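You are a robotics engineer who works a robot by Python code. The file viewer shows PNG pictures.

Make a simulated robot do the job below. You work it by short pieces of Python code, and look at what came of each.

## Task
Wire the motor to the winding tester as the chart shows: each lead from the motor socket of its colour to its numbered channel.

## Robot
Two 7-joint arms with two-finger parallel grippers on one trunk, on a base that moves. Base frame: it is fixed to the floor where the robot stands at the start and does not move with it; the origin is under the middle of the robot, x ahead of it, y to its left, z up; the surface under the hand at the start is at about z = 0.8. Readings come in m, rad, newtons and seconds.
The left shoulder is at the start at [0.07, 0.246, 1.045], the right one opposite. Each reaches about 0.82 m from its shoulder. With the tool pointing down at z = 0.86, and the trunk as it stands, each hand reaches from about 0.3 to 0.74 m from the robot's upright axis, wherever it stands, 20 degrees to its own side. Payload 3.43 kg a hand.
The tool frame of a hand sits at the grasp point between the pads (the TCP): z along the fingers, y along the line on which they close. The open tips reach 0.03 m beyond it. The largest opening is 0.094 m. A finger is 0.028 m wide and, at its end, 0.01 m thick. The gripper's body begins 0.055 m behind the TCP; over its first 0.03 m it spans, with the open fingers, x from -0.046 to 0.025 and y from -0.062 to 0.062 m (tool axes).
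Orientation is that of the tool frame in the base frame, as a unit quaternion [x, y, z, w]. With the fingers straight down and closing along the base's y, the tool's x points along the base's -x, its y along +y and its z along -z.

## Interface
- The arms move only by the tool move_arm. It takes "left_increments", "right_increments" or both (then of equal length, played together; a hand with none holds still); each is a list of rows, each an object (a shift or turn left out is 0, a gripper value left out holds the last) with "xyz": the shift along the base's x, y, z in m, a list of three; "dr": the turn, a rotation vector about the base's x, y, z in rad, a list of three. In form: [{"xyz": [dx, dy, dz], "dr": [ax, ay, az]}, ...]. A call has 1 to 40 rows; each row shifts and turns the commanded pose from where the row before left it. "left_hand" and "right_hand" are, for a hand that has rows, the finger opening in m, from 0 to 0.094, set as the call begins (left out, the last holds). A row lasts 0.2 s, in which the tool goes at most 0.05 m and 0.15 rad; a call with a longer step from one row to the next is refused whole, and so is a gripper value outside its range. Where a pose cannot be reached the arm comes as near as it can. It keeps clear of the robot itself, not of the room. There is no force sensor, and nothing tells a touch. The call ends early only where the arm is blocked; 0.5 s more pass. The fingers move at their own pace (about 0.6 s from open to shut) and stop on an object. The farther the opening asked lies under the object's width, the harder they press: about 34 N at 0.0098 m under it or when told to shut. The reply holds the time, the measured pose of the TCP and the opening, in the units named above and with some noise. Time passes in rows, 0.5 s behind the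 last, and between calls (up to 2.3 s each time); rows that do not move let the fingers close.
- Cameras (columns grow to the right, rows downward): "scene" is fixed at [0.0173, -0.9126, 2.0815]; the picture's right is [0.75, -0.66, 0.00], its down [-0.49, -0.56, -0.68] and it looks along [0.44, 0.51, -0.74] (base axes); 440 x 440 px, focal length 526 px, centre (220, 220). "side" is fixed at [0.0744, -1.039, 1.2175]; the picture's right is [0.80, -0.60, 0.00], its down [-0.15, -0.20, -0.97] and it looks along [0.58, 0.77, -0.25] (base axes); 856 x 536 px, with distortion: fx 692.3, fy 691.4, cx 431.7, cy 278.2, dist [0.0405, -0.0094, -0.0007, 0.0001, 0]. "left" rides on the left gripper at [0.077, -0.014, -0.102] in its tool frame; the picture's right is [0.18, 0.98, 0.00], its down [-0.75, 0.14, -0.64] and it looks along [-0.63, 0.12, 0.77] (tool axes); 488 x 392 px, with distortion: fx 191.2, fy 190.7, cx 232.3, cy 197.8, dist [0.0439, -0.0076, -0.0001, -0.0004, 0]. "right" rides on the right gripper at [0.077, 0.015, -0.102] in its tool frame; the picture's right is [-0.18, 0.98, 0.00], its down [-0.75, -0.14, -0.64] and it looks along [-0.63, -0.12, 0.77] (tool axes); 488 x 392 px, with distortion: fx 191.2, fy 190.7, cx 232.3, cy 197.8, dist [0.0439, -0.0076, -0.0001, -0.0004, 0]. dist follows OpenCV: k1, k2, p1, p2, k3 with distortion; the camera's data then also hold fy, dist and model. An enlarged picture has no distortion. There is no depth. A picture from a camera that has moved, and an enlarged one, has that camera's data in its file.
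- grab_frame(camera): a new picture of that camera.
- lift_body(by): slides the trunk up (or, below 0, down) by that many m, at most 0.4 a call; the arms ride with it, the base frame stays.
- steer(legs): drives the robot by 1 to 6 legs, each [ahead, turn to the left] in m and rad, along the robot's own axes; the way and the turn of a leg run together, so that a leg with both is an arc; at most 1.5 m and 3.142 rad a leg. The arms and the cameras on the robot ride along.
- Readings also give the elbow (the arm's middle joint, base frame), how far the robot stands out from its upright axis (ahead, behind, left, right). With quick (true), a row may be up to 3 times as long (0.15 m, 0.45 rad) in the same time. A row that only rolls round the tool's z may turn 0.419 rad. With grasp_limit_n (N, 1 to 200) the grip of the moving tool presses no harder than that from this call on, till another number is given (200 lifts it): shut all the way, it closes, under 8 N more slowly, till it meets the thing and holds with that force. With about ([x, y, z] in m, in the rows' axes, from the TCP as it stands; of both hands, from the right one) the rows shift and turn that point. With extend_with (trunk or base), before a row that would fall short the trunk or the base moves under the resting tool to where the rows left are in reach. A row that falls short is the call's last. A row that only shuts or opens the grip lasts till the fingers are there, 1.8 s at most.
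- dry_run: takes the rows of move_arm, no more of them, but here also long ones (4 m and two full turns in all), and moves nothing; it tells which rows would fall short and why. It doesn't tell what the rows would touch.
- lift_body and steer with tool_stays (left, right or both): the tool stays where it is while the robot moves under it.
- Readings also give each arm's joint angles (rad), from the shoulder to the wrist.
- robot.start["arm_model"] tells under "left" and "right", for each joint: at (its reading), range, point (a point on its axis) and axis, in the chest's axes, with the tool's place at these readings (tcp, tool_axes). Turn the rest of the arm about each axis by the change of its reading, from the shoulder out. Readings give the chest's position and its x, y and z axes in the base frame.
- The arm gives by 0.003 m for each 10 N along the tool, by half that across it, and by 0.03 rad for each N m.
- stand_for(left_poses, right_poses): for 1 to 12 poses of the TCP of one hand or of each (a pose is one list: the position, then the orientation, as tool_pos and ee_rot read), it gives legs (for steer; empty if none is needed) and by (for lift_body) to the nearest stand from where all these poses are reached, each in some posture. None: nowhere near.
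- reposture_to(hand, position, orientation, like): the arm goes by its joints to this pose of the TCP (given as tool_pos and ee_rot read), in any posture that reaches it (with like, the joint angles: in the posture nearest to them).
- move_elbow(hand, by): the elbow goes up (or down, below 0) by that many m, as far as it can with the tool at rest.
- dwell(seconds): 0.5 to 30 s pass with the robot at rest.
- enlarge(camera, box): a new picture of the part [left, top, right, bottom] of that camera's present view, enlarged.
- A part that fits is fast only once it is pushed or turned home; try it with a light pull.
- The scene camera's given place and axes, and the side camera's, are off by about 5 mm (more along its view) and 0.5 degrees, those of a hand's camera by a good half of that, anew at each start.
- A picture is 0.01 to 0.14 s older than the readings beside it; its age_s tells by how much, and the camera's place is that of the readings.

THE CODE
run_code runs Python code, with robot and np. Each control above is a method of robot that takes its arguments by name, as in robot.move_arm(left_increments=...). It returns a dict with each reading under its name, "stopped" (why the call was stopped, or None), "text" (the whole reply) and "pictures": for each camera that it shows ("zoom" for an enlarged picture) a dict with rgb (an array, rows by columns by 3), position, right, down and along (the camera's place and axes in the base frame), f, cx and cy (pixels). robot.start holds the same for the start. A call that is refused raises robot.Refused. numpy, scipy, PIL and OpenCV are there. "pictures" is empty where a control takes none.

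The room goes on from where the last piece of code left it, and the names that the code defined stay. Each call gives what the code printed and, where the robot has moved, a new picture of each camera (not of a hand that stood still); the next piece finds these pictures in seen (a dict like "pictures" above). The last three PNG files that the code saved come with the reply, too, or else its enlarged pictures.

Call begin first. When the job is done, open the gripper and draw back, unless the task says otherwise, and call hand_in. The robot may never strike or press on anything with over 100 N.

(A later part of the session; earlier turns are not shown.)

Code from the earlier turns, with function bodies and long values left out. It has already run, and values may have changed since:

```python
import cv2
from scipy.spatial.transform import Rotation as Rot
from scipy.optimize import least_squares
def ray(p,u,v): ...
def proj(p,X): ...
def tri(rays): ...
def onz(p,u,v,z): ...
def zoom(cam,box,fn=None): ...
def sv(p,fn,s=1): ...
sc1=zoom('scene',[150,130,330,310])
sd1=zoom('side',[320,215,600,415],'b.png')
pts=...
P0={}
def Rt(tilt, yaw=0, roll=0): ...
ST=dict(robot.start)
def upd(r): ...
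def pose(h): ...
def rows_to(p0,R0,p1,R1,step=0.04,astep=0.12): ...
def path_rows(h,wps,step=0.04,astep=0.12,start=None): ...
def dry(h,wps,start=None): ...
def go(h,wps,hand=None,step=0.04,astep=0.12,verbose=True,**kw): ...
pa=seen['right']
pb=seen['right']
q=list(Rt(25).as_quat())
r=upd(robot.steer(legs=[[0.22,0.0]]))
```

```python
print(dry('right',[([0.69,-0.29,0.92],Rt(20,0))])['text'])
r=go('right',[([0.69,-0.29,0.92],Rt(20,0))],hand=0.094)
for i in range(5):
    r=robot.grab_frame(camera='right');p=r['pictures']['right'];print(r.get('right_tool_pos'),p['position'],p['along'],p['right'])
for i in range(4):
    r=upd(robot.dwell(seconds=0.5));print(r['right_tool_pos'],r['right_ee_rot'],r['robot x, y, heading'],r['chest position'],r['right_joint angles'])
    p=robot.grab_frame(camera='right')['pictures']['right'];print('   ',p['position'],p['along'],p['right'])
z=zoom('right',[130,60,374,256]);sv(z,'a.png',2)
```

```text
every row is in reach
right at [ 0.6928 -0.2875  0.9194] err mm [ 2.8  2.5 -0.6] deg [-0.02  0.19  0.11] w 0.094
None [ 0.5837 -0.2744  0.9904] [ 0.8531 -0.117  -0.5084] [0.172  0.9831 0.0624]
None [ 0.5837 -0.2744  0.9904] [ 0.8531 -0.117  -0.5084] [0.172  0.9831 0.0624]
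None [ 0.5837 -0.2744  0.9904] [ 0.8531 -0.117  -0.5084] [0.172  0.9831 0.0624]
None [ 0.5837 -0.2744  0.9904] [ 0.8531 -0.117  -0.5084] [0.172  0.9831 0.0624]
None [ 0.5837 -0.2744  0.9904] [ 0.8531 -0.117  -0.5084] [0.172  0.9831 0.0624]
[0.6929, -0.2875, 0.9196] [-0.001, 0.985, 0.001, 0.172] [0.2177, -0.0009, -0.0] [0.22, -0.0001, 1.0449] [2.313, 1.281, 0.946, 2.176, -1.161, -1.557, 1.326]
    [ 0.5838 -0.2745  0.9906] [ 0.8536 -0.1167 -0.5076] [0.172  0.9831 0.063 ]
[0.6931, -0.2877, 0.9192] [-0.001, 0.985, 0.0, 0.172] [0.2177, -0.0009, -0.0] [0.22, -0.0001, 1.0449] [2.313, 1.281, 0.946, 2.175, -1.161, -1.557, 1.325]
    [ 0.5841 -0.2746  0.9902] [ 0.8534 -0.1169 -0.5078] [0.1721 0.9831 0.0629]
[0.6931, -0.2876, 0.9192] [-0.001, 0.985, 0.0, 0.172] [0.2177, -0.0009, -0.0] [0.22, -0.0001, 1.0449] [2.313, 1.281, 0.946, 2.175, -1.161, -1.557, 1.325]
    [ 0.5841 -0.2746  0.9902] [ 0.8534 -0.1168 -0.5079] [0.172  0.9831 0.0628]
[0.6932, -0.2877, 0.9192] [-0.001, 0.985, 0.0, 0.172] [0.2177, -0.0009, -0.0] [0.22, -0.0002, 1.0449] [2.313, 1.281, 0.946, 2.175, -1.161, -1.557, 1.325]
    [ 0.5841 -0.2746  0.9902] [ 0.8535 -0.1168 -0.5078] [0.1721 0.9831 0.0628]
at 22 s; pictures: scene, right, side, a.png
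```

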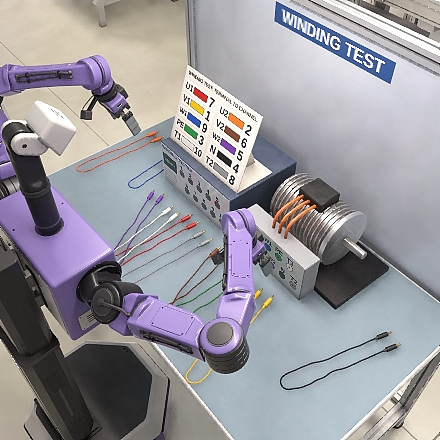

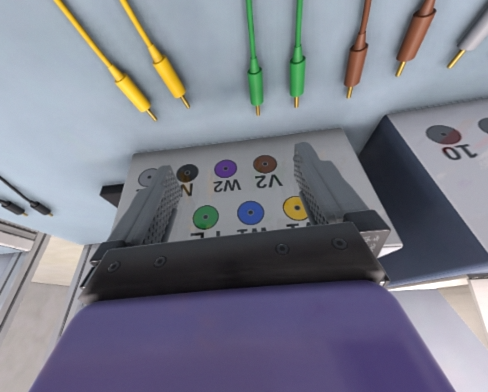

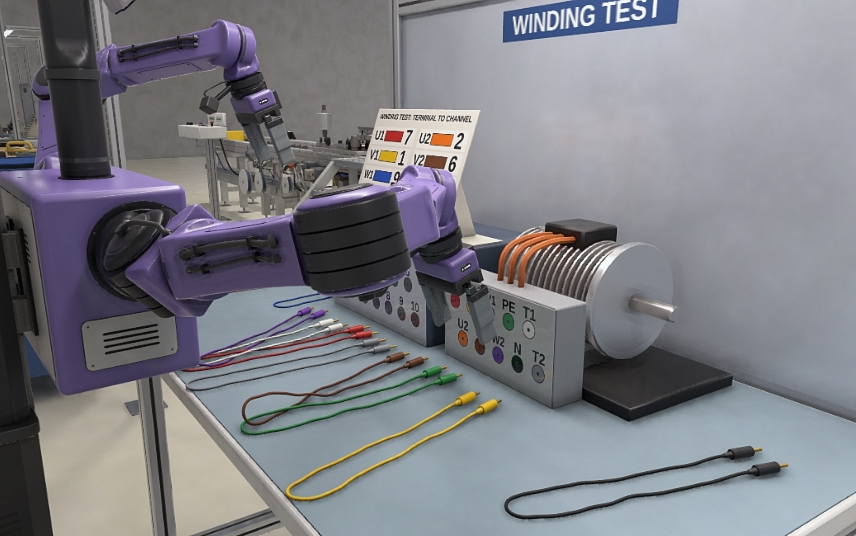

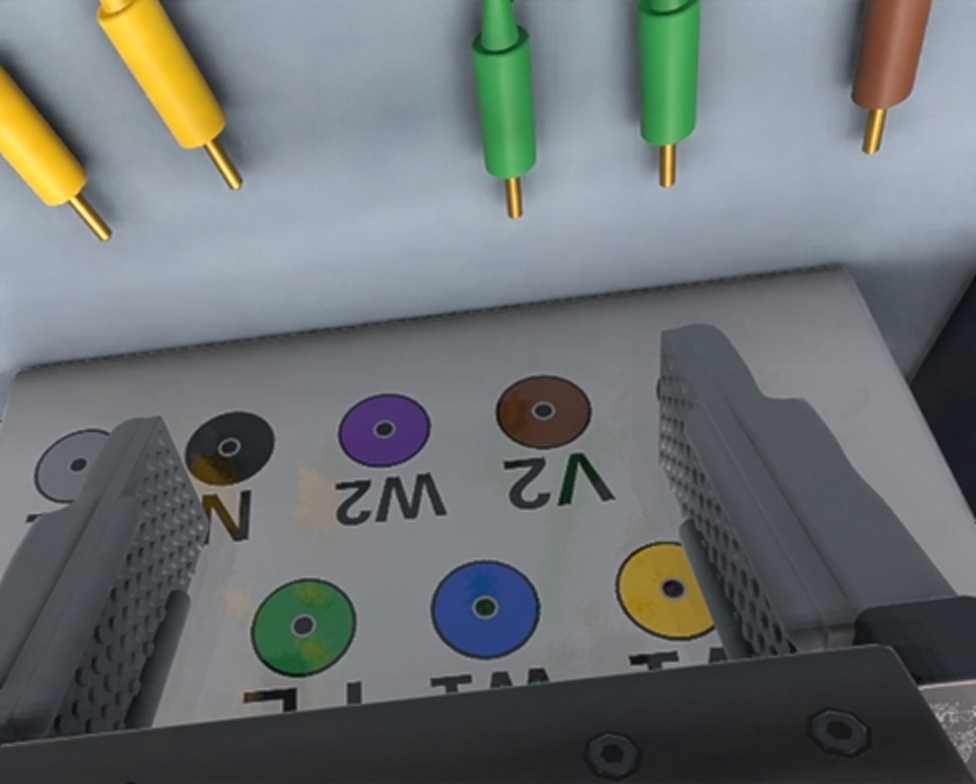

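```python
def inc(h,d,w=(0,0,0),n=1,**kw):
    p0,R0=pose(h)
    r=upd(robot.move_arm(**{h+'_increments':[dict(xyz=[float(x)/n for x in d],dr=[float(x)/n for x in w])]*n},**kw))
    p1,R1=pose(h); return (p1-p0)*1000,np.degrees((R1*R0.inv()).as_rotvec())
for d in [(0,0,0),(0,0,0),(-3,-2.5,0.8),(0,0,0),(0,1,0),(0,1,0),(0,-1,0),(0,-1,0),(0,0,1),(0,0,1),(0,0,-1),(0,0,-1),(0,0.3,0),(0,0.3,0),(0,0.3,0),(-10,0,0),(5,0,0),(5,0,0)]:
    a,b=inc('right',np.array(d)/1000);print(d,np.round(a,1),np.round(b,2),ST['right_tool_pos'],ST['chest position'])
```

```text
(0, 0, 0) [0. 0. 0.] [0. 0. 0.] [0.6932, -0.2877, 0.9192] [0.22, -0.0002, 1.0449]
(0, 0, 0) [-0.1  0.   0. ] [0. 0. 0.] [0.6931, -0.2877, 0.9192] [0.22, -0.0002, 1.0449]
(-3, -2.5, 0.8) [-4.2 -4.6  1.4] [ 0.   -0.11  0.  ] [0.6889, -0.2923, 0.9206] [0.2198, -0.0003, 1.0449]
(0, 0, 0) [ 0.3  0.1 -0.1] [-0.    0.11  0.  ] [0.6892, -0.2922, 0.9205] [0.2202, -0.0001, 1.0449]
(0, 1, 0) [-0.1 -0.1  0. ] [0. 0. 0.] [0.6891, -0.2923, 0.9205] [0.22, -0.0002, 1.0449]
(0, 1, 0) [-2.2  0.9 -0.5] [0. 0. 0.] [0.6869, -0.2914, 0.92] [0.22, -0.0002, 1.0449]
(0, -1, 0) [0.  0.1 0.1] [0. 0. 0.] [0.6869, -0.2913, 0.9201] [0.2201, -0.0001, 1.0449]
(0, -1, 0) [ 1.  -1.4  1.2] [0. 0. 0.] [0.6879, -0.2927, 0.9213] [0.22, -0.0002, 1.0449]
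(0, 0, 1) [ 0.7  0.2 -0.3] [0.11 0.   0.02] [0.6886, -0.2925, 0.921] [0.22, -0.0001, 1.0449]
(0, 0, 1) [0.  0.  0.2] [0. 0. 0.] [0.6886, -0.2925, 0.9212] [0.2201, -0.0002, 1.0449]
(0, 0, -1) [-0.4 -0.5  1.9] [-0.11 -0.   -0.02] [0.6882, -0.293, 0.9231] [0.22, -0.0001, 1.0449]
(0, 0, -1) [ 0.6  0.7 -1.8] [0. 0. 0.] [0.6888, -0.2923, 0.9213] [0.22, -0.0002, 1.0449]
(0, 0.3, 0) [ 0.   0.  -0.3] [0. 0. 0.] [0.6888, -0.2923, 0.921] [0.22, -0.0002, 1.0449]
(0, 0.3, 0) [ 0.6  0.4 -0.4] [ 0.02  0.   -0.11] [0.6894, -0.2919, 0.9206] [0.2201, -0.0001, 1.0449]
(0, 0.3, 0) [-0.1  0.   0. ] [0.09 0.   0.13] [0.6893, -0.2919, 0.9206] [0.22, -0.0002, 1.0449]
(-10, 0, 0) [-10.8  -0.2   0.1] [ 0.   -0.11 -0.  ] [0.6785, -0.2921, 0.9207] [0.2196, -0.0003, 1.045]
(5, 0, 0) [ 3.9  0.5 -0.9] [-0.09  0.11 -0.13] [0.6824, -0.2916, 0.9198] [0.2202, -0.0001, 1.0449]
(5, 0, 0) [6.2 0.2 0.4] [0.09 0.   0.13] [0.6886, -0.2914, 0.9202] [0.2201, -0.0001, 1.0449]
at 30 s; pictures: scene, right, side
```

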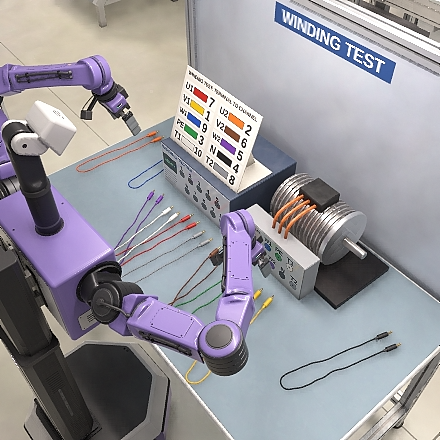

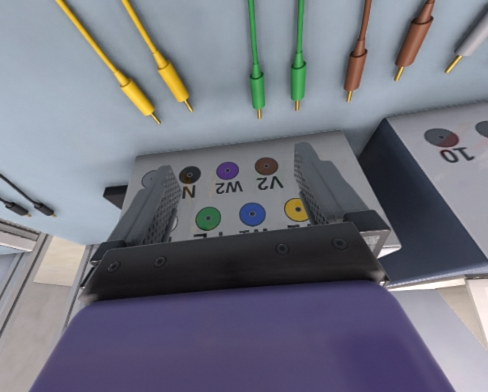

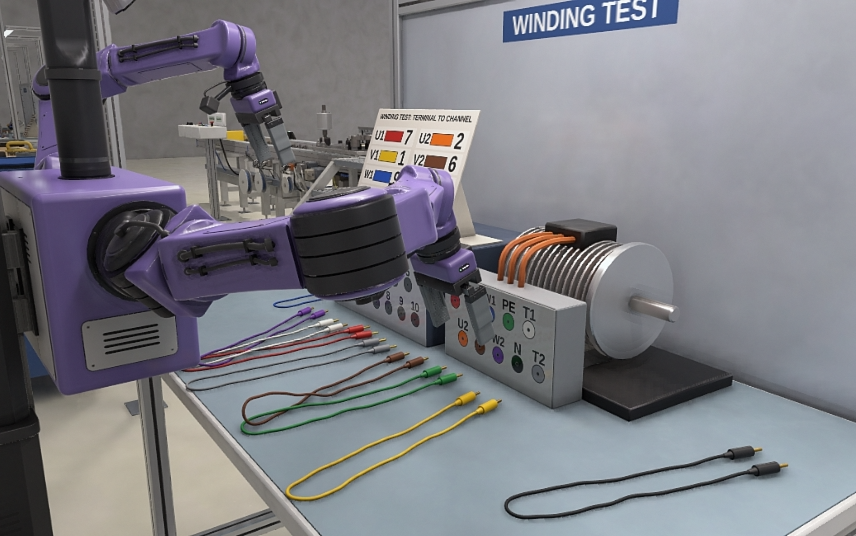

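```python
cum=np.zeros(3);p00=pose('right')[0]
for d in [(-5,0,0),(5,0,0)]*4+[(0,1,0),(0,1,0),(0,-1,0),(0,-1,0),(0,0,1),(0,0,1),(0,0,-1),(0,0,-1),(0,0.5,0),(0,0.5,0),(0,0.5,0),(1,0,0),(1,0,0),(1,0,0)]:
    a,b=inc('right',np.array(d)/1000,n=2);cum+=d;print(d,np.round(a,1),np.round((pose('right')[0]-p00)*1000-cum,1),ST['right_elbow'],ST['right_joint angles'])
```

```text
(-5, 0, 0) [-4.5  0.2  1.2] [0.5 0.2 1.2] [0.3689, -0.5214, 1.099] [2.337, 1.316, 0.934, 2.208, -1.155, -1.58, 1.333]
(5, 0, 0) [ 2.7 -0.7 -0.8] [-1.8 -0.5  0.4] [0.3741, -0.5175, 1.1013] [2.334, 1.3, 0.934, 2.194, -1.155, -1.569, 1.328]
(-5, 0, 0) [-5.2  1.7 -1.1] [-2.   1.2 -0.7] [0.3698, -0.519, 1.0985] [2.34, 1.316, 0.93, 2.211, -1.157, -1.58, 1.337]
(5, 0, 0) [ 5.9 -0.9  2.6] [-1.1  0.3  1.9] [0.3756, -0.5196, 1.0984] [2.335, 1.3, 0.93, 2.192, -1.154, -1.569, 1.326]
(-5, 0, 0) [-3.6 -2.3 -0.8] [ 0.3 -2.   1.1] [0.3709, -0.5209, 1.0982] [2.342, 1.314, 0.929, 2.206, -1.157, -1.578, 1.333]
(5, 0, 0) [ 3.   1.9 -0.3] [-1.7 -0.1  0.8] [0.3755, -0.5168, 1.103] [2.339, 1.304, 0.929, 2.196, -1.157, -1.569, 1.326]
(-5, 0, 0) [-5.2 -0.6  0.1] [-1.9 -0.7  0.9] [0.3708, -0.522, 1.0967] [2.346, 1.319, 0.925, 2.211, -1.155, -1.581, 1.333]
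(5, 0, 0) [ 7.3  0.2 -0.8] [ 0.4 -0.5  0.1] [0.3756, -0.5189, 1.1003] [2.339, 1.299, 0.925, 2.19, -1.155, -1.566, 1.323]
(0, 1, 0) [-0.5  2.1  1.5] [-0.1  0.6  1.6] [0.3764, -0.5167, 1.101] [2.34, 1.293, 0.925, 2.19, -1.154, -1.564, 1.328]
(0, 1, 0) [-0.1 -0.2 -0.3] [-0.2 -0.6  1.3] [0.3737, -0.5174, 1.1005] [2.339, 1.295, 0.925, 2.19, -1.155, -1.564, 1.328]
(0, -1, 0) [-0.3 -1.  -1.6] [-0.5 -0.6 -0.3] [0.3759, -0.5184, 1.1025] [2.339, 1.3, 0.923, 2.194, -1.159, -1.564, 1.326]
(0, -1, 0) [-0.5 -0.1 -0.7] [-1.   0.3 -1. ] [0.378, -0.5168, 1.1013] [2.339, 1.297, 0.923, 2.189, -1.155, -1.564, 1.323]
(0, 0, 1) [ 0.7 -1.5  2.4] [-0.3 -1.2  0.4] [0.378, -0.5168, 1.1013] [2.34, 1.297, 0.925, 2.187, -1.154, -1.566, 1.323]
(0, 0, 1) [0.8 1.5 0.5] [ 0.5  0.3 -0.1] [0.378, -0.5168, 1.1013] [2.342, 1.297, 0.925, 2.187, -1.15, -1.567, 1.323]
(0, 0, -1) [-1.2 -0.7 -0.5] [-0.7 -0.4  0.4] [0.378, -0.5168, 1.1013] [2.342, 1.297, 0.923, 2.19, -1.154, -1.566, 1.325]
(0, 0, -1) [ 0.7  1.1 -2. ] [ 0.   0.7 -0.6] [0.378, -0.5168, 1.1013] [2.34, 1.297, 0.923, 2.19, -1.157, -1.562, 1.325]
(0, 0.5, 0) [ 0.   0.  -0.1] [ 0.   0.2 -0.7] [0.378, -0.5168, 1.1013] [2.34, 1.297, 0.923, 2.19, -1.157, -1.562, 1.325]
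(0, 0.5, 0) [0. 0. 0.] [ 0.  -0.3 -0.7] [0.378, -0.5168, 1.1013] [2.34, 1.297, 0.923, 2.19, -1.157, -1.562, 1.325]
(0, 0.5, 0) [-1.7 -0.1  1. ] [-1.7 -0.9  0.3] [0.378, -0.5168, 1.1013] [2.342, 1.297, 0.923, 2.192, -1.155, -1.566, 1.328]
(1, 0, 0) [ 2.5  0.4 -1.1] [-0.2 -0.5 -0.8] [0.3764, -0.5189, 1.1024] [2.339, 1.292, 0.922, 2.187, -1.159, -1.559, 1.325]
(1, 0, 0) [-0.4 -0.1  1.7] [-1.6 -0.6  0.9] [0.3764, -0.5189, 1.1024] [2.34, 1.292, 0.922, 2.187, -1.155, -1.56, 1.325]
(1, 0, 0) [ 1.6 -0.9  0.2] [-1.  -1.5  1.1] [0.3779, -0.5163, 1.1038] [2.339, 1.286, 0.922, 2.182, -1.155, -1.557, 1.321]
at 45 s; pictures: scene, side
```

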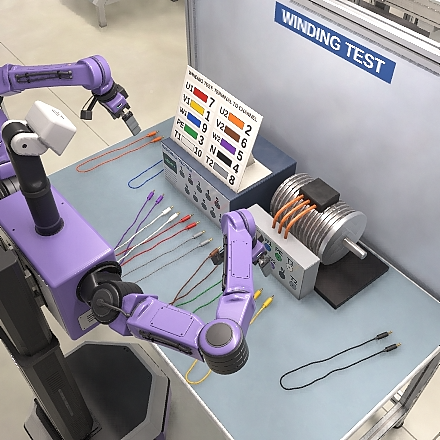

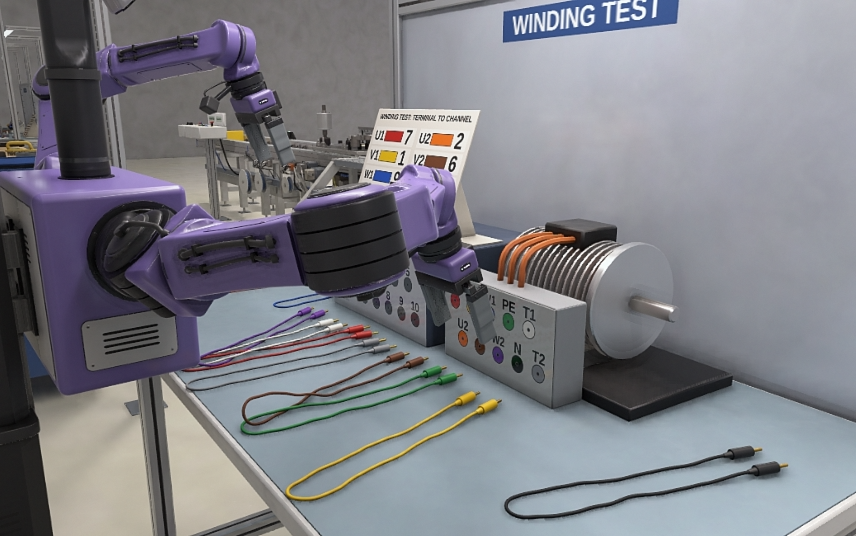

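```python
TN=['1','2','3','4','5','6','7','8','9','10'];MN=['U1','V1','W1','PE','T1','U2','V2','W2','N','T2']
def local(n,pitch=0.047,dz=0.06):
    i=(TN if n in TN else MN).index(n); row,c=divmod(i,5)
    return np.array([0,-(c+0.5*row)*pitch,-row*dz])
def fitpanel(names):
    def f(x): return np.concatenate([x[:3]+Rot.from_euler('z',x[3]).apply(local(n,x[4],x[5]))-P0[n] for n in names])
    return least_squares(f,[0.77,0,0.89,0,0.047,0.06]).x
PAN={'T':fitpanel(TN),'M':fitpanel(MN)};print(PAN)
def pan(n): return PAN['T' if n in TN else 'M']
def sock(n):
    x=pan(n); return x[:3]+Rot.from_euler('z',x[3]).apply(local(n,x[4],x[5]))
def axes(n):
    a=pan(n)[3]; return np.array([np.cos(a),np.sin(a),0]),np.array([-np.sin(a),np.cos(a),0]),np.array([0,0,1.])
def rect(p,c,e1,e2,half1,half2,res):
    a=np.arange(-round(half1/res),round(half1/res)+1)*res;b=np.arange(-round(half2/res),round(half2/res)+1)*res
    A,B=np.meshgrid(a,b);X=c+A.reshape(-1,1)*e1+B.reshape(-1,1)*e2
    uv=proj(p,X).astype(np.float32)-PIXOFF
    return cv2.remap(p['rgb'],uv[:,0].reshape(A.shape),uv[:,1].reshape(A.shape),cv2.INTER_CUBIC,borderMode=cv2.BORDER_CONSTANT)
PIXOFF=0.5
z=zoom('right',[170,130,290,226])
ims=[]
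for n in ['W2','V2','W1','PE']:
    nx,ny,nz=axes(n); ims.append(rect(z,sock(n),-ny,-nz,0.025,0.025,0.0002))
sv(np.hstack(ims),'a.png');sv(z,'b.png',2)
print({a:b for a,b in z.items() if a!='rgb'})
```

```text
{'T': array([ 0.779 ,  0.1515,  0.8884, -0.0402,  0.0473,  0.0607]), 'M': array([ 0.7751, -0.1708,  0.8906, -0.0681,  0.047 ,  0.0605])}
{'position': array([ 0.5829, -0.2773,  0.9902]), 'right': array([0.1709, 0.9832, 0.0653]), 'down': array([ 0.4892, -0.1422,  0.8604]), 'along': array([ 0.8553, -0.1151, -0.5053]), 'f': 780.8, 'cx': 253.1, 'cy': 276.2, 'age_s': 0.033}
at 45 s; pictures: a.png, b.png
```

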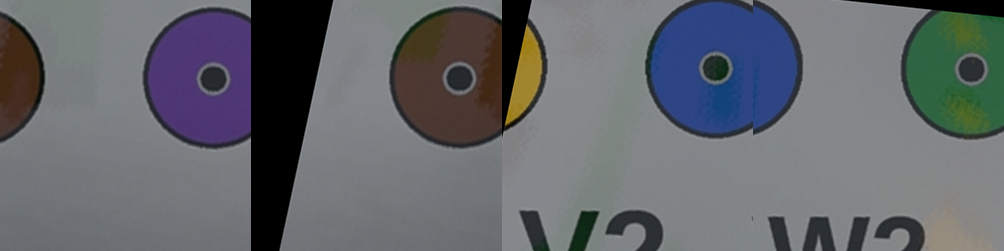

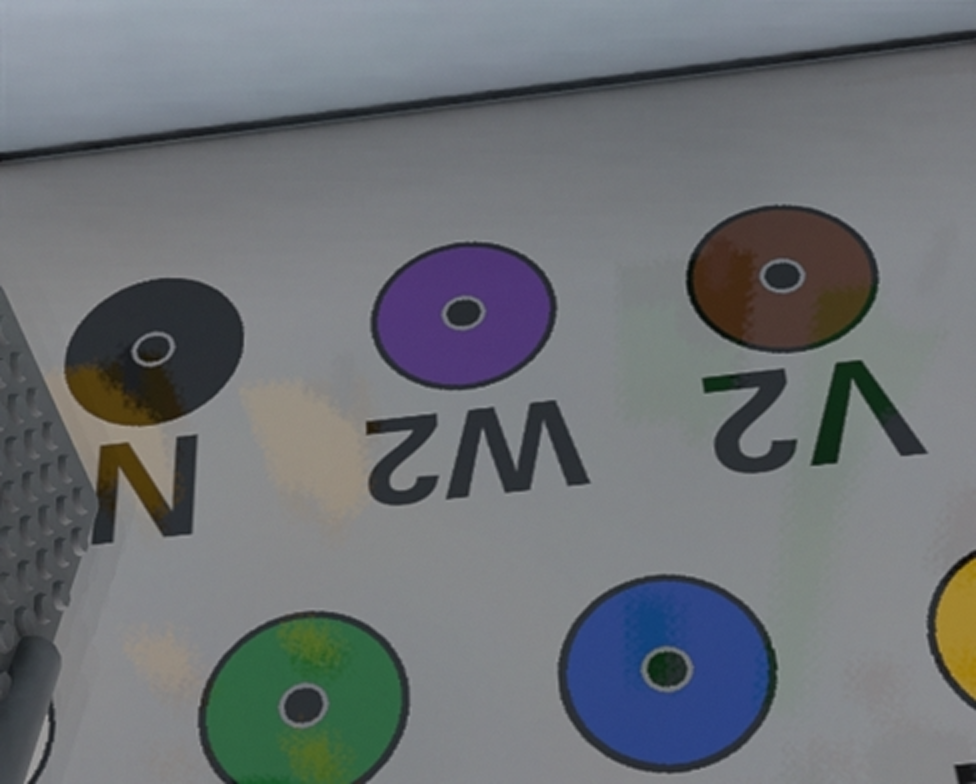

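```python
from scipy.ndimage import map_coordinates, gaussian_filter
def detect(p,n,search=0.006,c=None,res=0.00025,dbg=False):
    nx,ny,nz=axes(n); c=sock(n) if c is None else c
    if (c-p['position'])@p['along']<0.03: return None
    uv=proj(p,c)[0];H,W=p['rgb'].shape[:2]
    if not(0<uv[0]<W and 0<uv[1]<H): return None
    half=search+0.018
    im=rect(p,c,-ny,-nz,half,half,res).astype(np.float32); g=im.mean(2)
    valid=cv2.erode((im.sum(2)>0).astype(np.uint8),np.ones((7,7),np.uint8))
    gs=gaussian_filter(g,1.5);gy,gx=np.gradient(gs);gx*=valid;gy*=valid
    m=np.hypot(gx,gy)+1.0;gx/=m;gy/=m
    k=int(0.016/res);a=np.arange(-k,k+1)*res;A,B=np.meshgrid(a,a);r=np.hypot(A,B)+1e-9
    w=np.exp(-0.5*((r-0.0141)/0.0004)**2);w/=w.sum()
    s=cv2.filter2D(gx,-1,(w*A/r).astype(np.float32))+cv2.filter2D(gy,-1,(w*B/r).astype(np.float32))
    h=g.shape[0]//2;ks=int(search/res);sub=s[h-ks:h+ks+1,h-ks:h+ks+1]
    j,i=np.unravel_index(sub.argmax(),sub.shape);cx,cy=i+h-ks,j+h-ks
    if sub.max()<0.15: return None
    th=np.arange(120)*2*np.pi/120;rr=np.arange(0.0125,0.0157,0.00005)/res
    g1=gaussian_filter(g,0.8)
    prof=map_coordinates(g1,[cy+np.outer(np.sin(th),rr),cx+np.outer(np.cos(th),rr)],order=3)
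    vv=map_coordinates(valid,[cy+np.sin(th)*rr[-1],cx+np.cos(th)*rr[-1]],order=0)>0
    d=np.gradient(prof,axis=1);im_=d.argmax(1);st=d.max(1);re=rr[im_]
    ok=vv&(st>0.35*np.percentile(st,75))&(im_>1)&(im_<len(rr)-2)
    if ok.sum()<60: return None
    M=np.stack([np.ones(120),np.cos(th),np.sin(th),np.cos(2*th),np.sin(2*th)],1)
    sol=least_squares(lambda x:np.r_[(M@x-re)[ok],0.5*x[3:]],[0.014/res,0,0,0,0],loss='cauchy',f_scale=0.4).x
    inl=ok&(abs(M@sol-re)<0.9)
    if inl.sum()<85: return None
    X=c-ny*(cx+sol[1]-h)*res-nz*(cy+sol[2]-h)*res
    return dict(uv=proj(p,X)[0],X=X,R=sol[0]*res,inl=int(inl.sum()),score=float(sub.max()))
for n in ['W2','V2','W1','N']:
    d=detect(z,n,search=0.02);print(n,d, None if d is None else d['X']-sock(n))
```

```text
W2 {'uv': array([231.6667, 156.9761]), 'X': array([ 0.7659, -0.3057,  0.8396]), 'R': np.float64(0.014107332085710744), 'inl': 120, 'score': 0.8213461637496948} [-0.0012 -0.0176  0.0095]
V2 {'uv': array([390.833 , 138.4475]), 'X': array([ 0.7692, -0.2579,  0.8397]), 'R': np.float64(0.014128253297564744), 'inl': 120, 'score': 0.8570897579193115} [-0.0011 -0.0167  0.0096]
W1 {'uv': array([333.3345, 335.2132]), 'X': array([ 0.7675, -0.2823,  0.9022]), 'R': np.float64(0.014183545735678635), 'inl': 109, 'score': 0.8062999248504639} [-0.0012 -0.0177  0.0117]
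N {'uv': array([ 77.0962, 174.9768]), 'X': array([ 0.7627, -0.3533,  0.8395]), 'R': np.float64(0.014012437372036219), 'inl': 120, 'score': 0.8979301452636719} [-0.0012 -0.0183  0.0094]
at 45 s; pictures: none, as the robot has not moved
```

```python
PAN['M'][:3]+=[-0.001,-0.017,0.010]
def meas():
    z=zoom('right',[165,135,295,240])
    e=[detect(z,n) for n in['W2','V2','N','W1']]
    return z,np.array([(d['X']-sock(n))*1000 if d else [np.nan]*3 for d,n in zip(e,['W2','V2','N','W1'])])
cum=np.zeros(3);p00=pose('right')[0]
for d in [(0,0,0),(0,0,0),(0,1,0),(0,1,0),(0,-1,0),(0,-1,0),(0,0,1),(0,0,1),(0,0,-1),(0,0,-1),(-3,0,0),(3,0,0),(-3,0,0),(3,0,0)]:
    a,b=inc('right',np.array(d)/1000,n=2);cum+=d;z,e=meas()
    print(d,'read-cmd',np.round((pose('right')[0]-p00)*1000-cum,1),'apparent socket offs',np.round(e[0,1:],2),np.round(e[1,1:],2),np.round(e[3,1:],2))
```

```text
(0, 0, 0) read-cmd [ 0.2 -0.1 -0.1] apparent socket offs [-0.63 -0.62] [ 0.35 -0.53] [-0.71  1.62]
(0, 0, 0) read-cmd [ 0.3 -0.1 -0.2] apparent socket offs [-0.55 -0.65] [ 0.41 -0.55] [-0.64  1.59]
(0, 1, 0) read-cmd [ 0.3 -1.1 -0.3] apparent socket offs [-0.56 -0.63] [ 0.41 -0.54] [-0.64  1.6 ]
(0, 1, 0) read-cmd [ 1.2  1.5 -0.4] apparent socket offs [-0.51 -2.24] [ 0.61 -2.25] [-0.44  0.17]
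(0, -1, 0) read-cmd [-0.6  0.6  0.1] apparent socket offs [0.35 0.06] [0.84 0.08] [0.12 1.68]
(0, -1, 0) read-cmd [-1.1  0.  -1.5] apparent socket offs [-0.59 -1.79] [ 0.6  -1.66] [-0.56  0.82]
(0, 0, 1) read-cmd [-0.4  0.1 -2.3] apparent socket offs [ 0.12 -0.39] [ 1.2  -0.37] [0.17 2.02]
(0, 0, 1) read-cmd [-0.8  0.  -0.9] apparent socket offs [ 0.39 -0.84] [ 1.62 -0.85] [0.57 1.74]
(0, 0, -1) read-cmd [-0.6 -0.2  0.6] apparent socket offs [ 0.36 -0.99] [ 1.59 -0.98] [0.54 1.59]
(0, 0, -1) read-cmd [ 0.6  1.5 -1.3] apparent socket offs [ 0.79 -0.17] [ 1.68 -0.18] [0.82 1.96]
(-3, 0, 0) read-cmd [1.1 1.9 0.5] apparent socket offs [-0.42 -0.34] [ 0.53 -0.23] [-0.47  1.94]
(3, 0, 0) read-cmd [0.3 1.2 0.4] apparent socket offs [ 0.01 -0.68] [ 0.97 -0.57] [0.09 1.61]
(-3, 0, 0) read-cmd [ 0.4  0.3 -0.5] apparent socket offs [-1.22 -0.87] [-0.04 -0.79] [-1.03  1.77]
(3, 0, 0) read-cmd [ 1.3  2.1 -0.9] apparent socket offs [ 1.47 -0.3 ] [ 2.52 -0.3 ] [1.53 2.09]
at 54 s; pictures: scene, side, 115_zoom.png, 117_zoom.png, 119_zoom.png
```

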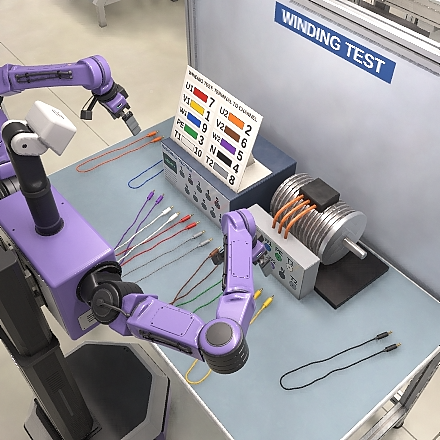

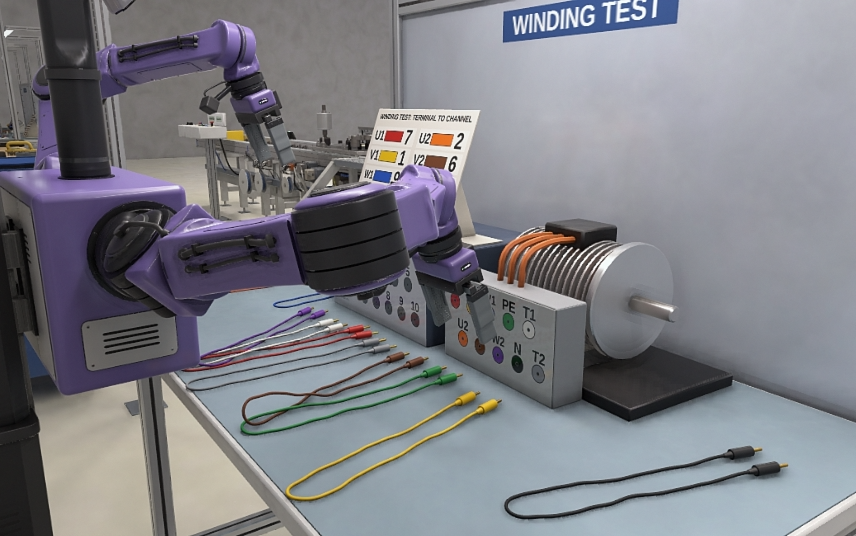

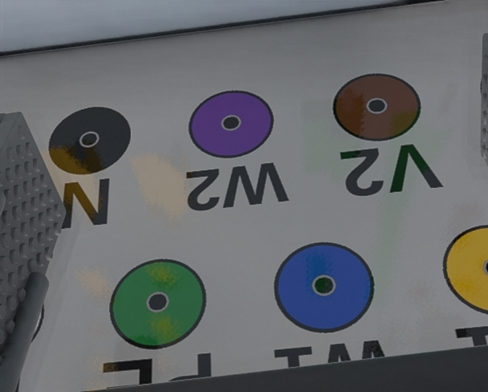

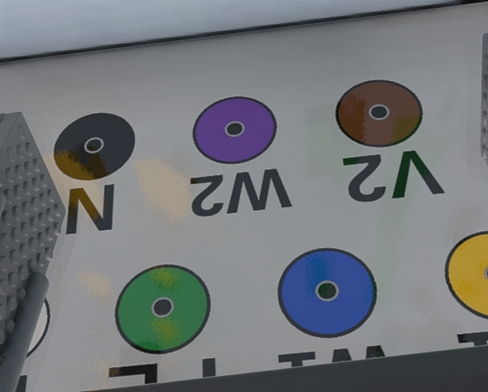

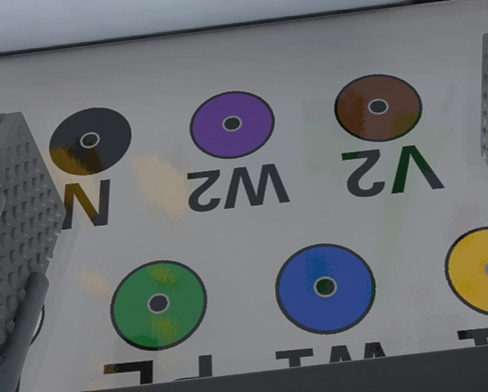

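```python
PAN['T'][:3]+=[-0.001,-0.017,0.010]
LAST={}
def fullcam(h): return robot.grab_frame(camera=h)['pictures'][h]
def box_for(p,X,margin=6,minw=None):
    uv=proj(p,X);H,W=p['rgb'].shape[:2]
    l,t=uv.min(0)-margin;r,b=uv.max(0)+margin
    l,t,r,b=max(l,0),max(t,0),min(r,W),min(b,H)
    mw=minw or W/6
    if r-l<mw: c=np.clip((l+r)/2,mw/2,W-mw/2);l,r=c-mw/2,c+mw/2
    mh=mw*H/W
    if b-t<mh: c=np.clip((t+b)/2,mh/2,H-mh/2);t,b=c-mh/2,c+mh/2
    return [int(l),int(t),int(np.ceil(r)),int(np.ceil(b))]
def collect(h):
    p=fullcam(h);zs=[]
    for names in(TN,MN):
        vis=[n for n in names if (sock(n)-p['position'])@p['along']>0.05 and 15<proj(p,sock(n))[0][0]<473 and 10<proj(p,sock(n))[0][1]<230]
        if len(vis)<2: continue
        X=np.array([sock(n)+[0,a,b] for n in vis for a in(-.022,.022) for b in(-.022,.022)])
        zs.append((vis,zoom(h,box_for(p,X))))
    return dict(h=h,zs=zs,tcp=pose(h))
DATA=[]
def calib_run(h,poses):
    for pos,a in poses:
        t=dry(h,[(pos,Rt(*a))])['text']
        if 'every row' not in t: print(pos,a,t);continue
        go(h,[(pos,Rt(*a))],verbose=False);upd(robot.dwell(seconds=0.5))
        d=collect(h);DATA.append(d)
        print(pos,a,[[n for n in vis if detect(z,n,0.012)] for vis,z in d['zs']],ST[h+'_elbow'])
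go('left',[([0.58,0.33,1.12],Rt(20,0))])
calib_run('right',[([0.64,-0.29,0.93],(25,0,0)),([0.63,-0.38,0.93],(25,30,0)),([0.63,-0.2,0.93],(25,-30,0)),([0.62,-0.29,0.90],(35,0,15)),([0.63,-0.29,0.98],(10,0,-15)),([0.66,-0.29,1.0],(5,0,0)),
 ([0.62,-0.13,0.95],(25,0,0)),([0.63,-0.08,0.93],(25,35,0)),([0.64,0.03,0.93],(25,0,0)),([0.63,0.05,0.95],(20,-25,0)),([0.62,0.0,0.9],(35,10,15)),([0.65,0.0,1.0],(5,15,-10)),([0.60,-0.13,0.92],(30,0,0))])
sv(DATA[-1]['zs'][0][1],'a.png')
```

```text
left at [0.5815 0.3304 1.12  ] err mm [1.5 0.4 0. ] deg [ 0.11 -0.17  0.02] w 0.0937
[0.64, -0.29, 0.93] (25, 0, 0) [['5', '9', '10'], ['V1', 'W1', 'PE', 'T1', 'V2', 'W2', 'N']] [0.3315, -0.5343, 1.0657]
[0.63, -0.38, 0.93] (25, 30, 0) [[], ['W1', 'PE', 'T1', 'U2', 'V2', 'W2', 'N', 'T2']] [0.2644, -0.5323, 0.9914]
[0.63, -0.2, 0.93] (25, -30, 0) [['10'], ['V1', 'W1', 'PE', 'U2', 'V2', 'W2', 'N', 'T2']] [0.4361, -0.4677, 1.1651]
[0.62, -0.29, 0.9] (35, 0, 15) right hand would fall short: row 1, 2 (row 1: joint 4 at its end (1 is at the shoulder); short by 0.011 m and 0.07 rad; the last pose is in reach with the trunk moved by -0.1 m; with extend_with the robot looks for a place from which the rows are in reach)
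[0.63, -0.29, 0.98] (10, 0, -15) [['W1', 'PE', 'T1', 'V2', 'W2', 'N', 'T2']] [0.3898, -0.5044, 1.1358]
[0.66, -0.29, 1.0] (5, 0, 0) [['5', '8', '9', '10'], ['V1', 'W1', 'PE', 'T1', 'V2', 'W2', 'N']] [0.3903, -0.5039, 1.1276]
[0.62, -0.13, 0.95] (25, 0, 0) [['1', '2', '3', '6', '7', '8', '10'], ['U1', 'T1', 'U2', 'W2', 'N', 'T2']] [0.4516, -0.449, 1.177]
[0.63, -0.08, 0.93] (25, 35, 0) [['3', '4', '5', '6', '7', '8', '9', '10'], ['U1', 'V1', 'U2']] [0.4754, -0.4483, 1.1354]
[0.64, 0.03, 0.93] (25, 0, 0) [['2', '3', '4', '5', '7', '8', '9'], ['U2', 'V2', 'W2']] [0.5266, -0.2888, 1.2063]
[0.63, 0.05, 0.95] (20, -25, 0) [['3', '4', '5', '7', '8', '9', '10'], []] [0.5099, -0.2368, 1.232]
[0.62, 0.0, 0.9] (35, 10, 15) [['2', '3', '6', '7', '8', '9']] [0.5163, -0.3697, 1.1752]
[0.65, 0.0, 1.0] (5, 15, -10) [['2', '3', '4', '5', '7', '8', '9', '10'], ['U1', 'V1', 'W1', 'PE', 'U2', 'V2', 'W2', 'N']] [0.5125, -0.2866, 1.2278]
[0.6, -0.13, 0.92] (30, 0, 0) right hand would fall short: row 2 (row 2: joint 4 at its end (1 is at the shoulder); short by 0.003 m and 0.017 rad; the last pose is in reach with the trunk moved by -0.05 m; with extend_with the robot looks for a place from which the rows are in reach)
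at 78 s; pictures: scene, right, left, side, a.png
```

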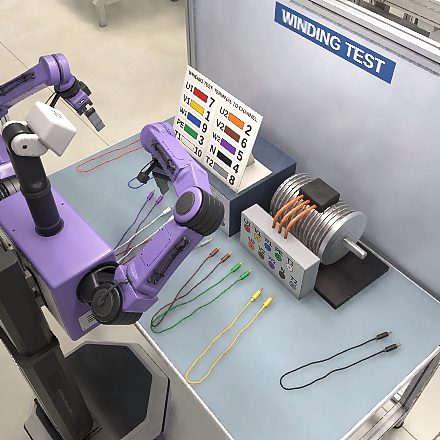

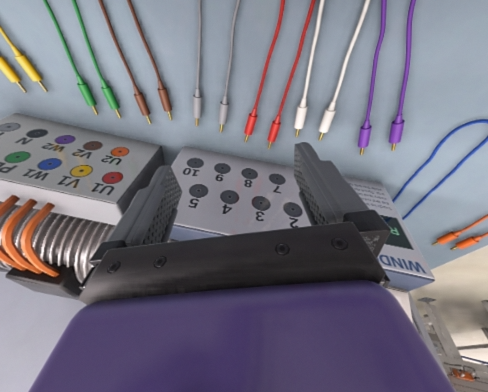

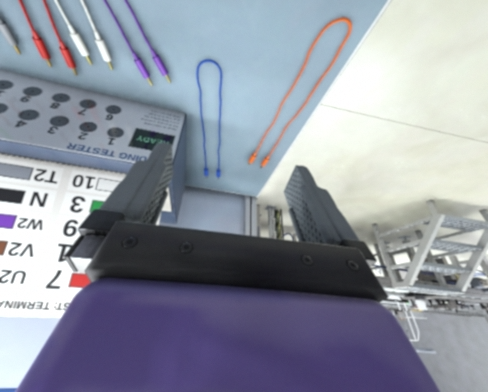

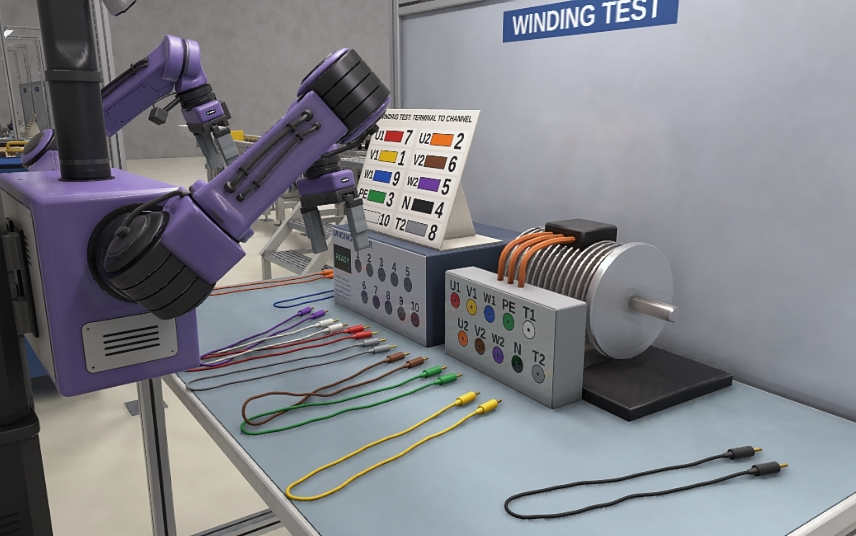

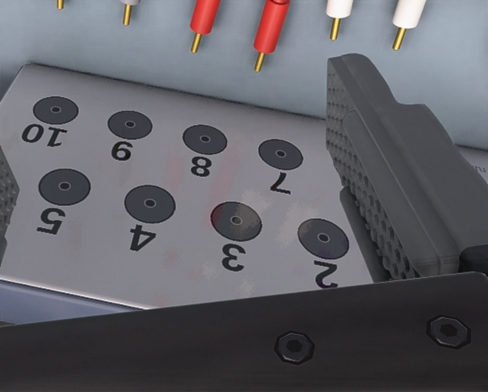

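```python
HOME={'right':([0.62,-0.42,1.08],Rt(15,0)),'left':([0.62,0.40,1.08],Rt(15,0))}
calib_run('right',[([0.66,-0.13,0.92],(25,0,-15)),([0.67,-0.2,0.90],(25,0,15)),([0.67,-0.33,0.89],(20,0,0))])
go('right',[([0.64,-0.36,1.0],Rt(15,0)),HOME['right']])
calib_run('left',[([0.64,0.15,0.98],(20,0,0)),([0.64,0.13,0.93],(25,-30,0)),([0.65,0.05,0.93],(25,0,0)),([0.63,-0.02,0.93],(25,30,0)),([0.65,0.05,0.90],(33,0,15)),([0.64,0.05,0.98],(10,0,-15)),([0.66,0.03,1.0],(5,-15,0)),
 ([0.63,-0.10,0.95],(25,0,0)),([0.63,-0.10,0.93],(25,-35,0)),([0.63,-0.18,0.93],(25,-20,-15)),([0.66,-0.05,0.9],(25,0,-15)),([0.67,0.03,0.89],(20,0,0)),([0.66,0.10,0.92],(20,10,15)),([0.66,0.2,0.95],(15,-40,0))])
go('left',[([0.64,0.3,1.0],Rt(15,0)),HOME['left']])
sv(DATA[-3]['zs'][0][1],'a.png')
```

```text
[0.66, -0.13, 0.92] (25, 0, -15) [['7', '8'], ['U1', 'PE', 'T1', 'U2', 'W2', 'N', 'T2']] [0.4823, -0.3814, 1.2129]
[0.67, -0.2, 0.9] (25, 0, 15) [['3', '4', '5', '6', '7', '8', '9'], ['U2']] [0.3923, -0.5134, 1.1056]
[0.67, -0.33, 0.89] (20, 0, 0) [['W2', 'N', 'T2']] [0.3385, -0.5314, 1.0615]
right at [ 0.619  -0.4207  1.0826] err mm [-1.  -0.7  2.6] deg [0.   0.05 0.  ] w 0.094
[0.64, 0.15, 0.98] (20, 0, 0) [['1', '4', '5', '6', '8', '9', '10']] [0.4373, 0.4563, 1.1795]
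[0.64, 0.13, 0.93] (25, -30, 0) [['1', '2', '3', '6', '7', '8'], []] [0.4412, 0.4797, 1.1265]
[0.65, 0.05, 0.93] (25, 0, 0) [['1', '2', '3', '6', '7', '8', '10']] [0.5051, 0.3658, 1.1954]
[0.63, -0.02, 0.93] (25, 30, 0) [['3', '4', '6', '7', '8', '10']] [0.5034, 0.2407, 1.2377]
[0.65, 0.05, 0.9] (33, 0, 15) [['1', '2', '6', '7', '8', '10']] [0.5148, 0.2982, 1.2168]
[0.64, 0.05, 0.98] (10, 0, -15) [['2', '3', '4', '6', '7', '8', '9'], ['U1', 'V1', 'W1', 'U2', 'V2', 'W2', 'N']] [0.4882, 0.4142, 1.173]
[0.66, 0.03, 1.0] (5, -15, 0) [['2', '3', '4', '5', '6', '7', '8', '9'], ['U1', 'V1', 'W1', 'U2']] [0.5156, 0.346, 1.1978]
[0.63, -0.1, 0.95] (25, 0, 0) [['1', '4', '5', '6', '9', '10'], ['W1', 'PE', 'V2', 'W2', 'N']] [0.5099, 0.2149, 1.2283]
[0.63, -0.1, 0.93] (25, -35, 0) [['3', '4', '7', '8', '9'], ['U1', 'U2', 'V2']] [0.5483, 0.2736, 1.1694]
[0.63, -0.18, 0.93] (25, -20, -15) [['8', '9'], ['U1', 'V1', 'W1', 'U2', 'V2', 'W2']] [0.5511, 0.2175, 1.1648]
[0.66, -0.05, 0.9] (25, 0, -15) [['8', '9', '10'], ['U1', 'V1', 'W1', 'U2', 'V2', 'W2']] [0.5395, 0.3065, 1.1811]
[0.67, 0.03, 0.89] (20, 0, 0) [['6', '7', '8']] [0.5238, 0.3365, 1.1887]
[0.66, 0.1, 0.92] (20, 10, 15) [['6', '8', '9']] [0.4948, 0.3314, 1.228]
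[0.66, 0.2, 0.95] (15, -40, 0) [[]] [0.4161, 0.4981, 1.123]
left at [0.6204 0.3993 1.0801] err mm [ 0.4 -0.7  0.1] deg [-0.26  0.07  0.2 ] w 0.0937
at 118 s; pictures: scene, right, left, side, a.png
```

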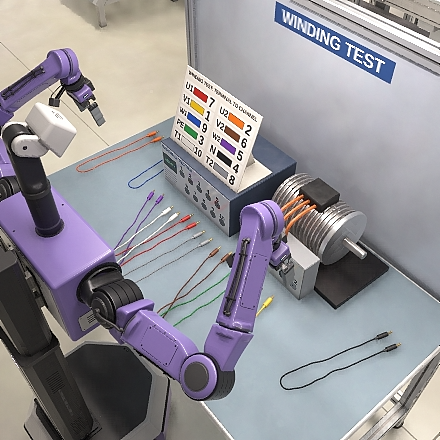

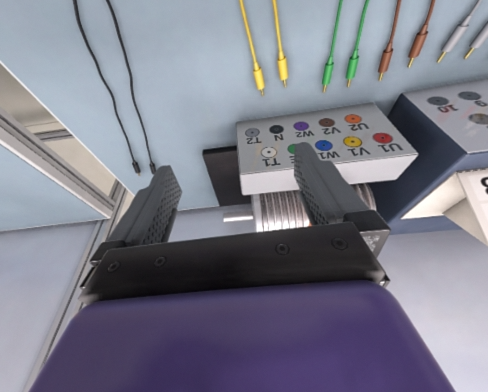

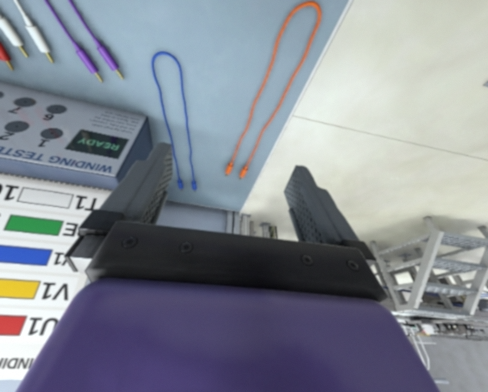

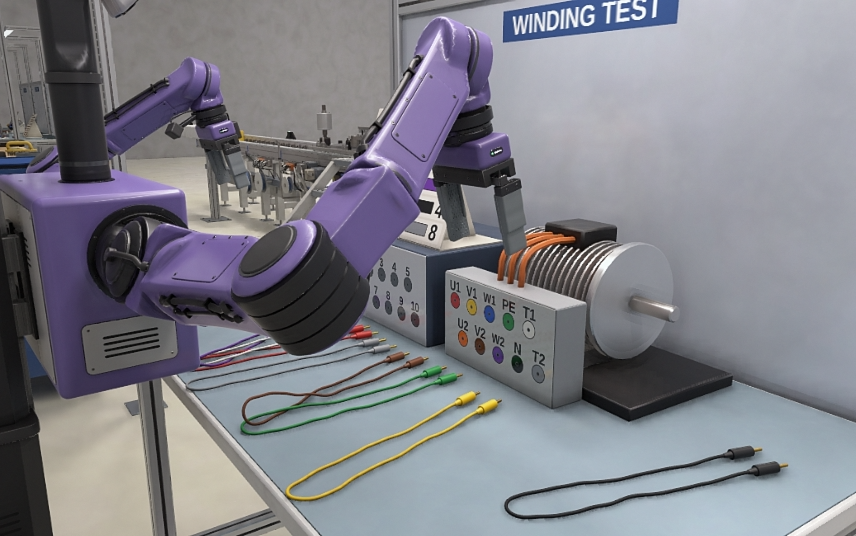

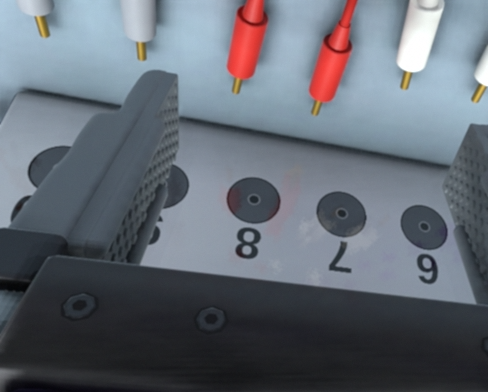

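```python
print(ST['chest position'],ST['trunk travel left (down, up)'])
CAL={c:np.zeros(7) for c in('left','right','side','scene')}
def corr(p,c,extra=None,cal=None):
    x=CAL[c] if cal is None else cal
    B=np.stack([p['right'],p['down'],p['along']],1);U,_,Vt=np.linalg.svd(B);B=U@Vt
    pos=p['position']+B@x[:3];B=B@Rot.from_rotvec(x[3:6]).as_matrix()
    if extra is not None: pos=pos+extra[:3];B=Rot.from_rotvec(extra[3:6]).as_matrix()@B
    q=dict(p);q.update(position=pos,right=B[:,0],down=B[:,1],along=B[:,2],f=p['f']*(1+x[6]),cam=c)
    if 'fy' in p: q['fy']=p['fy']*(1+x[6])
    return q
# fixed cameras: first pose from the hand-picked points
for c,p,idx,s in(('side',sd1,1,1),('scene',sc1,0,0.5)):
    def f(x):
        q=corr(p,c,cal=np.r_[x,0]);return np.r_[np.concatenate([proj(q,sock(n))[0]-np.array(pts[n][idx])*s for n in TN+MN]),x[:3]/0.005,x[3:]/0.01]
    CAL[c]=np.r_[least_squares(f,np.zeros(6)).x,0];print(c,CAL[c])
FIXD=[dict(h='side',zs=[(TN,zoom('side',[340,245,440,335])),(MN,zoom('side',[435,280,560,395]))]),dict(h='scene',zs=[(TN+MN,sc1)])]
def observe(DD,search):
    OBS=[]
    for i,d in enumerate(DD):
        for vis,z in d['zs']:
            q=corr(z,d['h'])
            for n in vis:
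                e=detect(q,n,search)
                if e: OBS.append((i,z,n,e['uv']))
    return OBS
def bundle(DD,OBS,fit_f=False):
    cams=['left','right','side','scene']
    x0=np.r_[PAN['T'][:4],PAN['M'][:4],PAN['T'][4:6],np.concatenate([CAL[c] for c in cams]),np.zeros(6*len(DD))]
    grp={}
    for i,z,n,uv in OBS: grp.setdefault((i,id(z)),[z,[],[]]);grp[(i,id(z))][1].append(n);grp[(i,id(z))][2].append(uv)
    def f(x,det=False):
        pn={'T':np.r_[x[:4],x[8:10]],'M':np.r_[x[4:8],x[8:10]]};r=[]
        S={n:(lambda y:y[:3]+Rot.from_euler('z',y[3]).apply(local(n,y[4],y[5])))(pn['T' if n in TN else 'M']) for n in TN+MN}
        for (i,_),(z,ns,uv) in grp.items():
            c=DD[i]['h'];k=10+7*cams.index(c)
            q=corr(z,c,x[38+6*i:44+6*i],x[k:k+7]);r.append((proj(q,np.array([S[n] for n in ns]))-np.array(uv)).ravel()/0.2)
        if det: return r
        for i,d in enumerate(DD):
            s=1 if d['h'] in('left','right') else 0.01
            r+=[x[38+6*i:41+6*i]/(0.0007*s),x[41+6*i:44+6*i]/(0.0015*s)]
        for j,c in enumerate(cams):
            k=10+7*j;s=0.003 if j<2 else 0.008
            r+=[x[k:k+3]/s,x[k+3:k+6]/(0.006 if j<2 else 0.01),x[k+6:k+7]/(0.01 if fit_f else 1e-5)]
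        return np.concatenate(r)
    s=least_squares(f,x0,loss='soft_l1',f_scale=2,x_scale=1e-3,max_nfev=30);x=s.x
    PAN['T']=np.r_[x[:4],x[8:10]];PAN['M']=np.r_[x[4:8],x[8:10]]
    for j,c in enumerate(cams): CAL[c]=x[10+7*j:17+7*j]
    r=f(x,True);print('rms px',np.sqrt(np.mean(np.concatenate(r)**2))*0.2,len(OBS))
    sd=np.sqrt(np.diag(np.linalg.inv(s.jac.T@s.jac)))
    print(PAN,sd[:10]*1000)
    for j,c in enumerate(cams): print(c,CAL[c]*1000,sd[10+7*j:17+7*j]*1000)
    return x[38:].reshape(-1,6)
DD=DATA+FIXD
OBS=observe(DD,0.012);E=bundle(DD,OBS)
OBS=observe(DD,0.004);E=bundle(DD,OBS);print(np.round(E*1000,1))
```

```text
[0.2193, 0.0007, 1.0397] [-0.622, 0.218]
side [ 0.0125 -0.0017 -0.0139  0.0035 -0.0034 -0.0023  0.    ]
scene [ 0.0057  0.0042 -0.0121  0.0007  0.0035  0.0013  0.    ]
rms px 0.3785382914514794 245
{'T': array([ 0.7715,  0.1283,  0.9029, -0.04  ,  0.0464,  0.0605]), 'M': array([ 0.769 , -0.189 ,  0.9028, -0.0672,  0.0464,  0.0605])} [0.8794 0.7298 0.8986 1.203  0.8618 0.6661 0.8971 1.2096 0.084  0.1114]
left [ 1.3822 -1.4453  0.9799  0.0422  2.3132  3.5238 -0.0003] [0.6433 0.8991 0.7997 0.7993 1.1262 0.7352 0.01  ]
right [ 0.9016 -1.8815  0.9625 -0.4213 -2.5944 -3.685  -0.0002] [0.6662 0.8766 0.8061 0.7037 1.1063 0.7158 0.01  ]
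side [ 10.5041  -1.4474 -13.7808   5.3336  -4.7243  -0.2318   0.0014] [1.7621 1.3029 2.3043 0.8116 1.3467 0.9754 0.01  ]
scene [  5.679    4.199  -12.1334   0.7272   3.5413   1.3282  -0.    ] [ 8.7446  8.4098 11.2478 10.0099 10.2342 10.0331  0.01  ]
rms px 0.04100744495814494 254
{'T': array([ 0.7656,  0.1248,  0.906 , -0.0385,  0.0459,  0.06  ]), 'M': array([ 0.7625, -0.1894,  0.9059, -0.0647,  0.0459,  0.06  ])} [0.5584 0.5384 0.7442 1.039  0.5283 0.5074 0.7449 1.021  0.0558 0.075 ]
left [-1.7179 -1.3659 -2.9855  0.6651  5.9119  4.9534  0.    ] [0.5137 0.7207 0.5939 0.6799 1.0072 0.6799 0.01  ]
right [ 0.821  -2.1193 -2.7679 -1.7611 -5.8821 -3.8381 -0.    ] [0.5116 0.7157 0.5916 0.6345 0.9903 0.66   0.01  ]
side [ 1.2483 -4.0649 -8.5986  4.6729 -0.38    1.8559 -0.    ] [1.3336 0.9124 1.5832 0.4596 1.0615 0.5726 0.01  ]
scene [-0.0219 -0.0098  0.1111 -0.0001 -0.0099 -0.0005 -0.    ] [ 8.      8.      8.0003 10.     10.     10.      0.01  ]
[[ 0.1 -0.3  0.5  0.9 -0.   0.1]
 [-0.2  0.4  1.   0.1 -0.9  0.8]
 [-0.3 -0.4  0.1 -1.  -0.1  0.5]
 [ 0.6  0.5 -0.2 -0.1 -0.7  0.8]
 [ 0.2  0.7 -0.7  0.4  0.2 -0.2]
 [-0.3 -0.1 -0.  -0.2  0.1  1.7]
 [ 0.8 -0.5  0.3  0.6 -1.1 -0.8]
 [-0.3 -0.1  0.3  0.3 -0.4 -0.4]
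 [-0.5  1.1 -0.4  1.1  0.9  0.1]
 [ 0.7  0.4 -0.3 -0.6  0.1  0.1]
 [-0.2  0.3  0.4 -0.7 -0.  -0.8]
 [ 0.4 -0.7 -0.1  0.8  0.3 -1.6]
 [-0.3 -0.2 -0.3 -0.3  0.6 -0.5]
 [-0.7  0.1 -0.4 -0.3  0.7  0.2]
 [-0.1  0.3  0.  -0.  -0.   0.6]
 [ 0.2 -0.3  0.1 -0.9  1.2  0.7]
 [ 0.6 -0.2 -0.2 -0.3 -0.1  0.7]
 [-0.  -0.7  0.6  0.3 -0.2 -0.2]
 [ 0.   0.2  0.3 -0.6 -0.4  0.3]
 [-1.1  0.6  0.1 -0.1 -0.1 -0.3]
 [ 0.2  0.2 -0.1 -0.  -0.7  1.1]
 [-1.1  0.1 -0.3  0.9  1.3  0.4]
 [ 0.5 -0.4  0.1 -0.  -0.1 -0.8]
 [ 0.2  0.1  0.5  2.2 -0.8 -0.6]
 [ 0.1 -0.7 -1.1 -0.4  0.  -1.1]
 [ 0.5  0.7  0.4 -0.2 -0.6  0.8]
 [-0.3 -1.1 -0.6  0.3  0.7 -1.6]
 [ 0.  -0.  -0.  -0.  -0.   0. ]
 [-0.  -0.   0.   0.  -0.  -0. ]
 [ 0.   0.   0.   0.   0.   0. ]]
at 118 s; pictures: 286_zoom.png, 287_zoom.png
```

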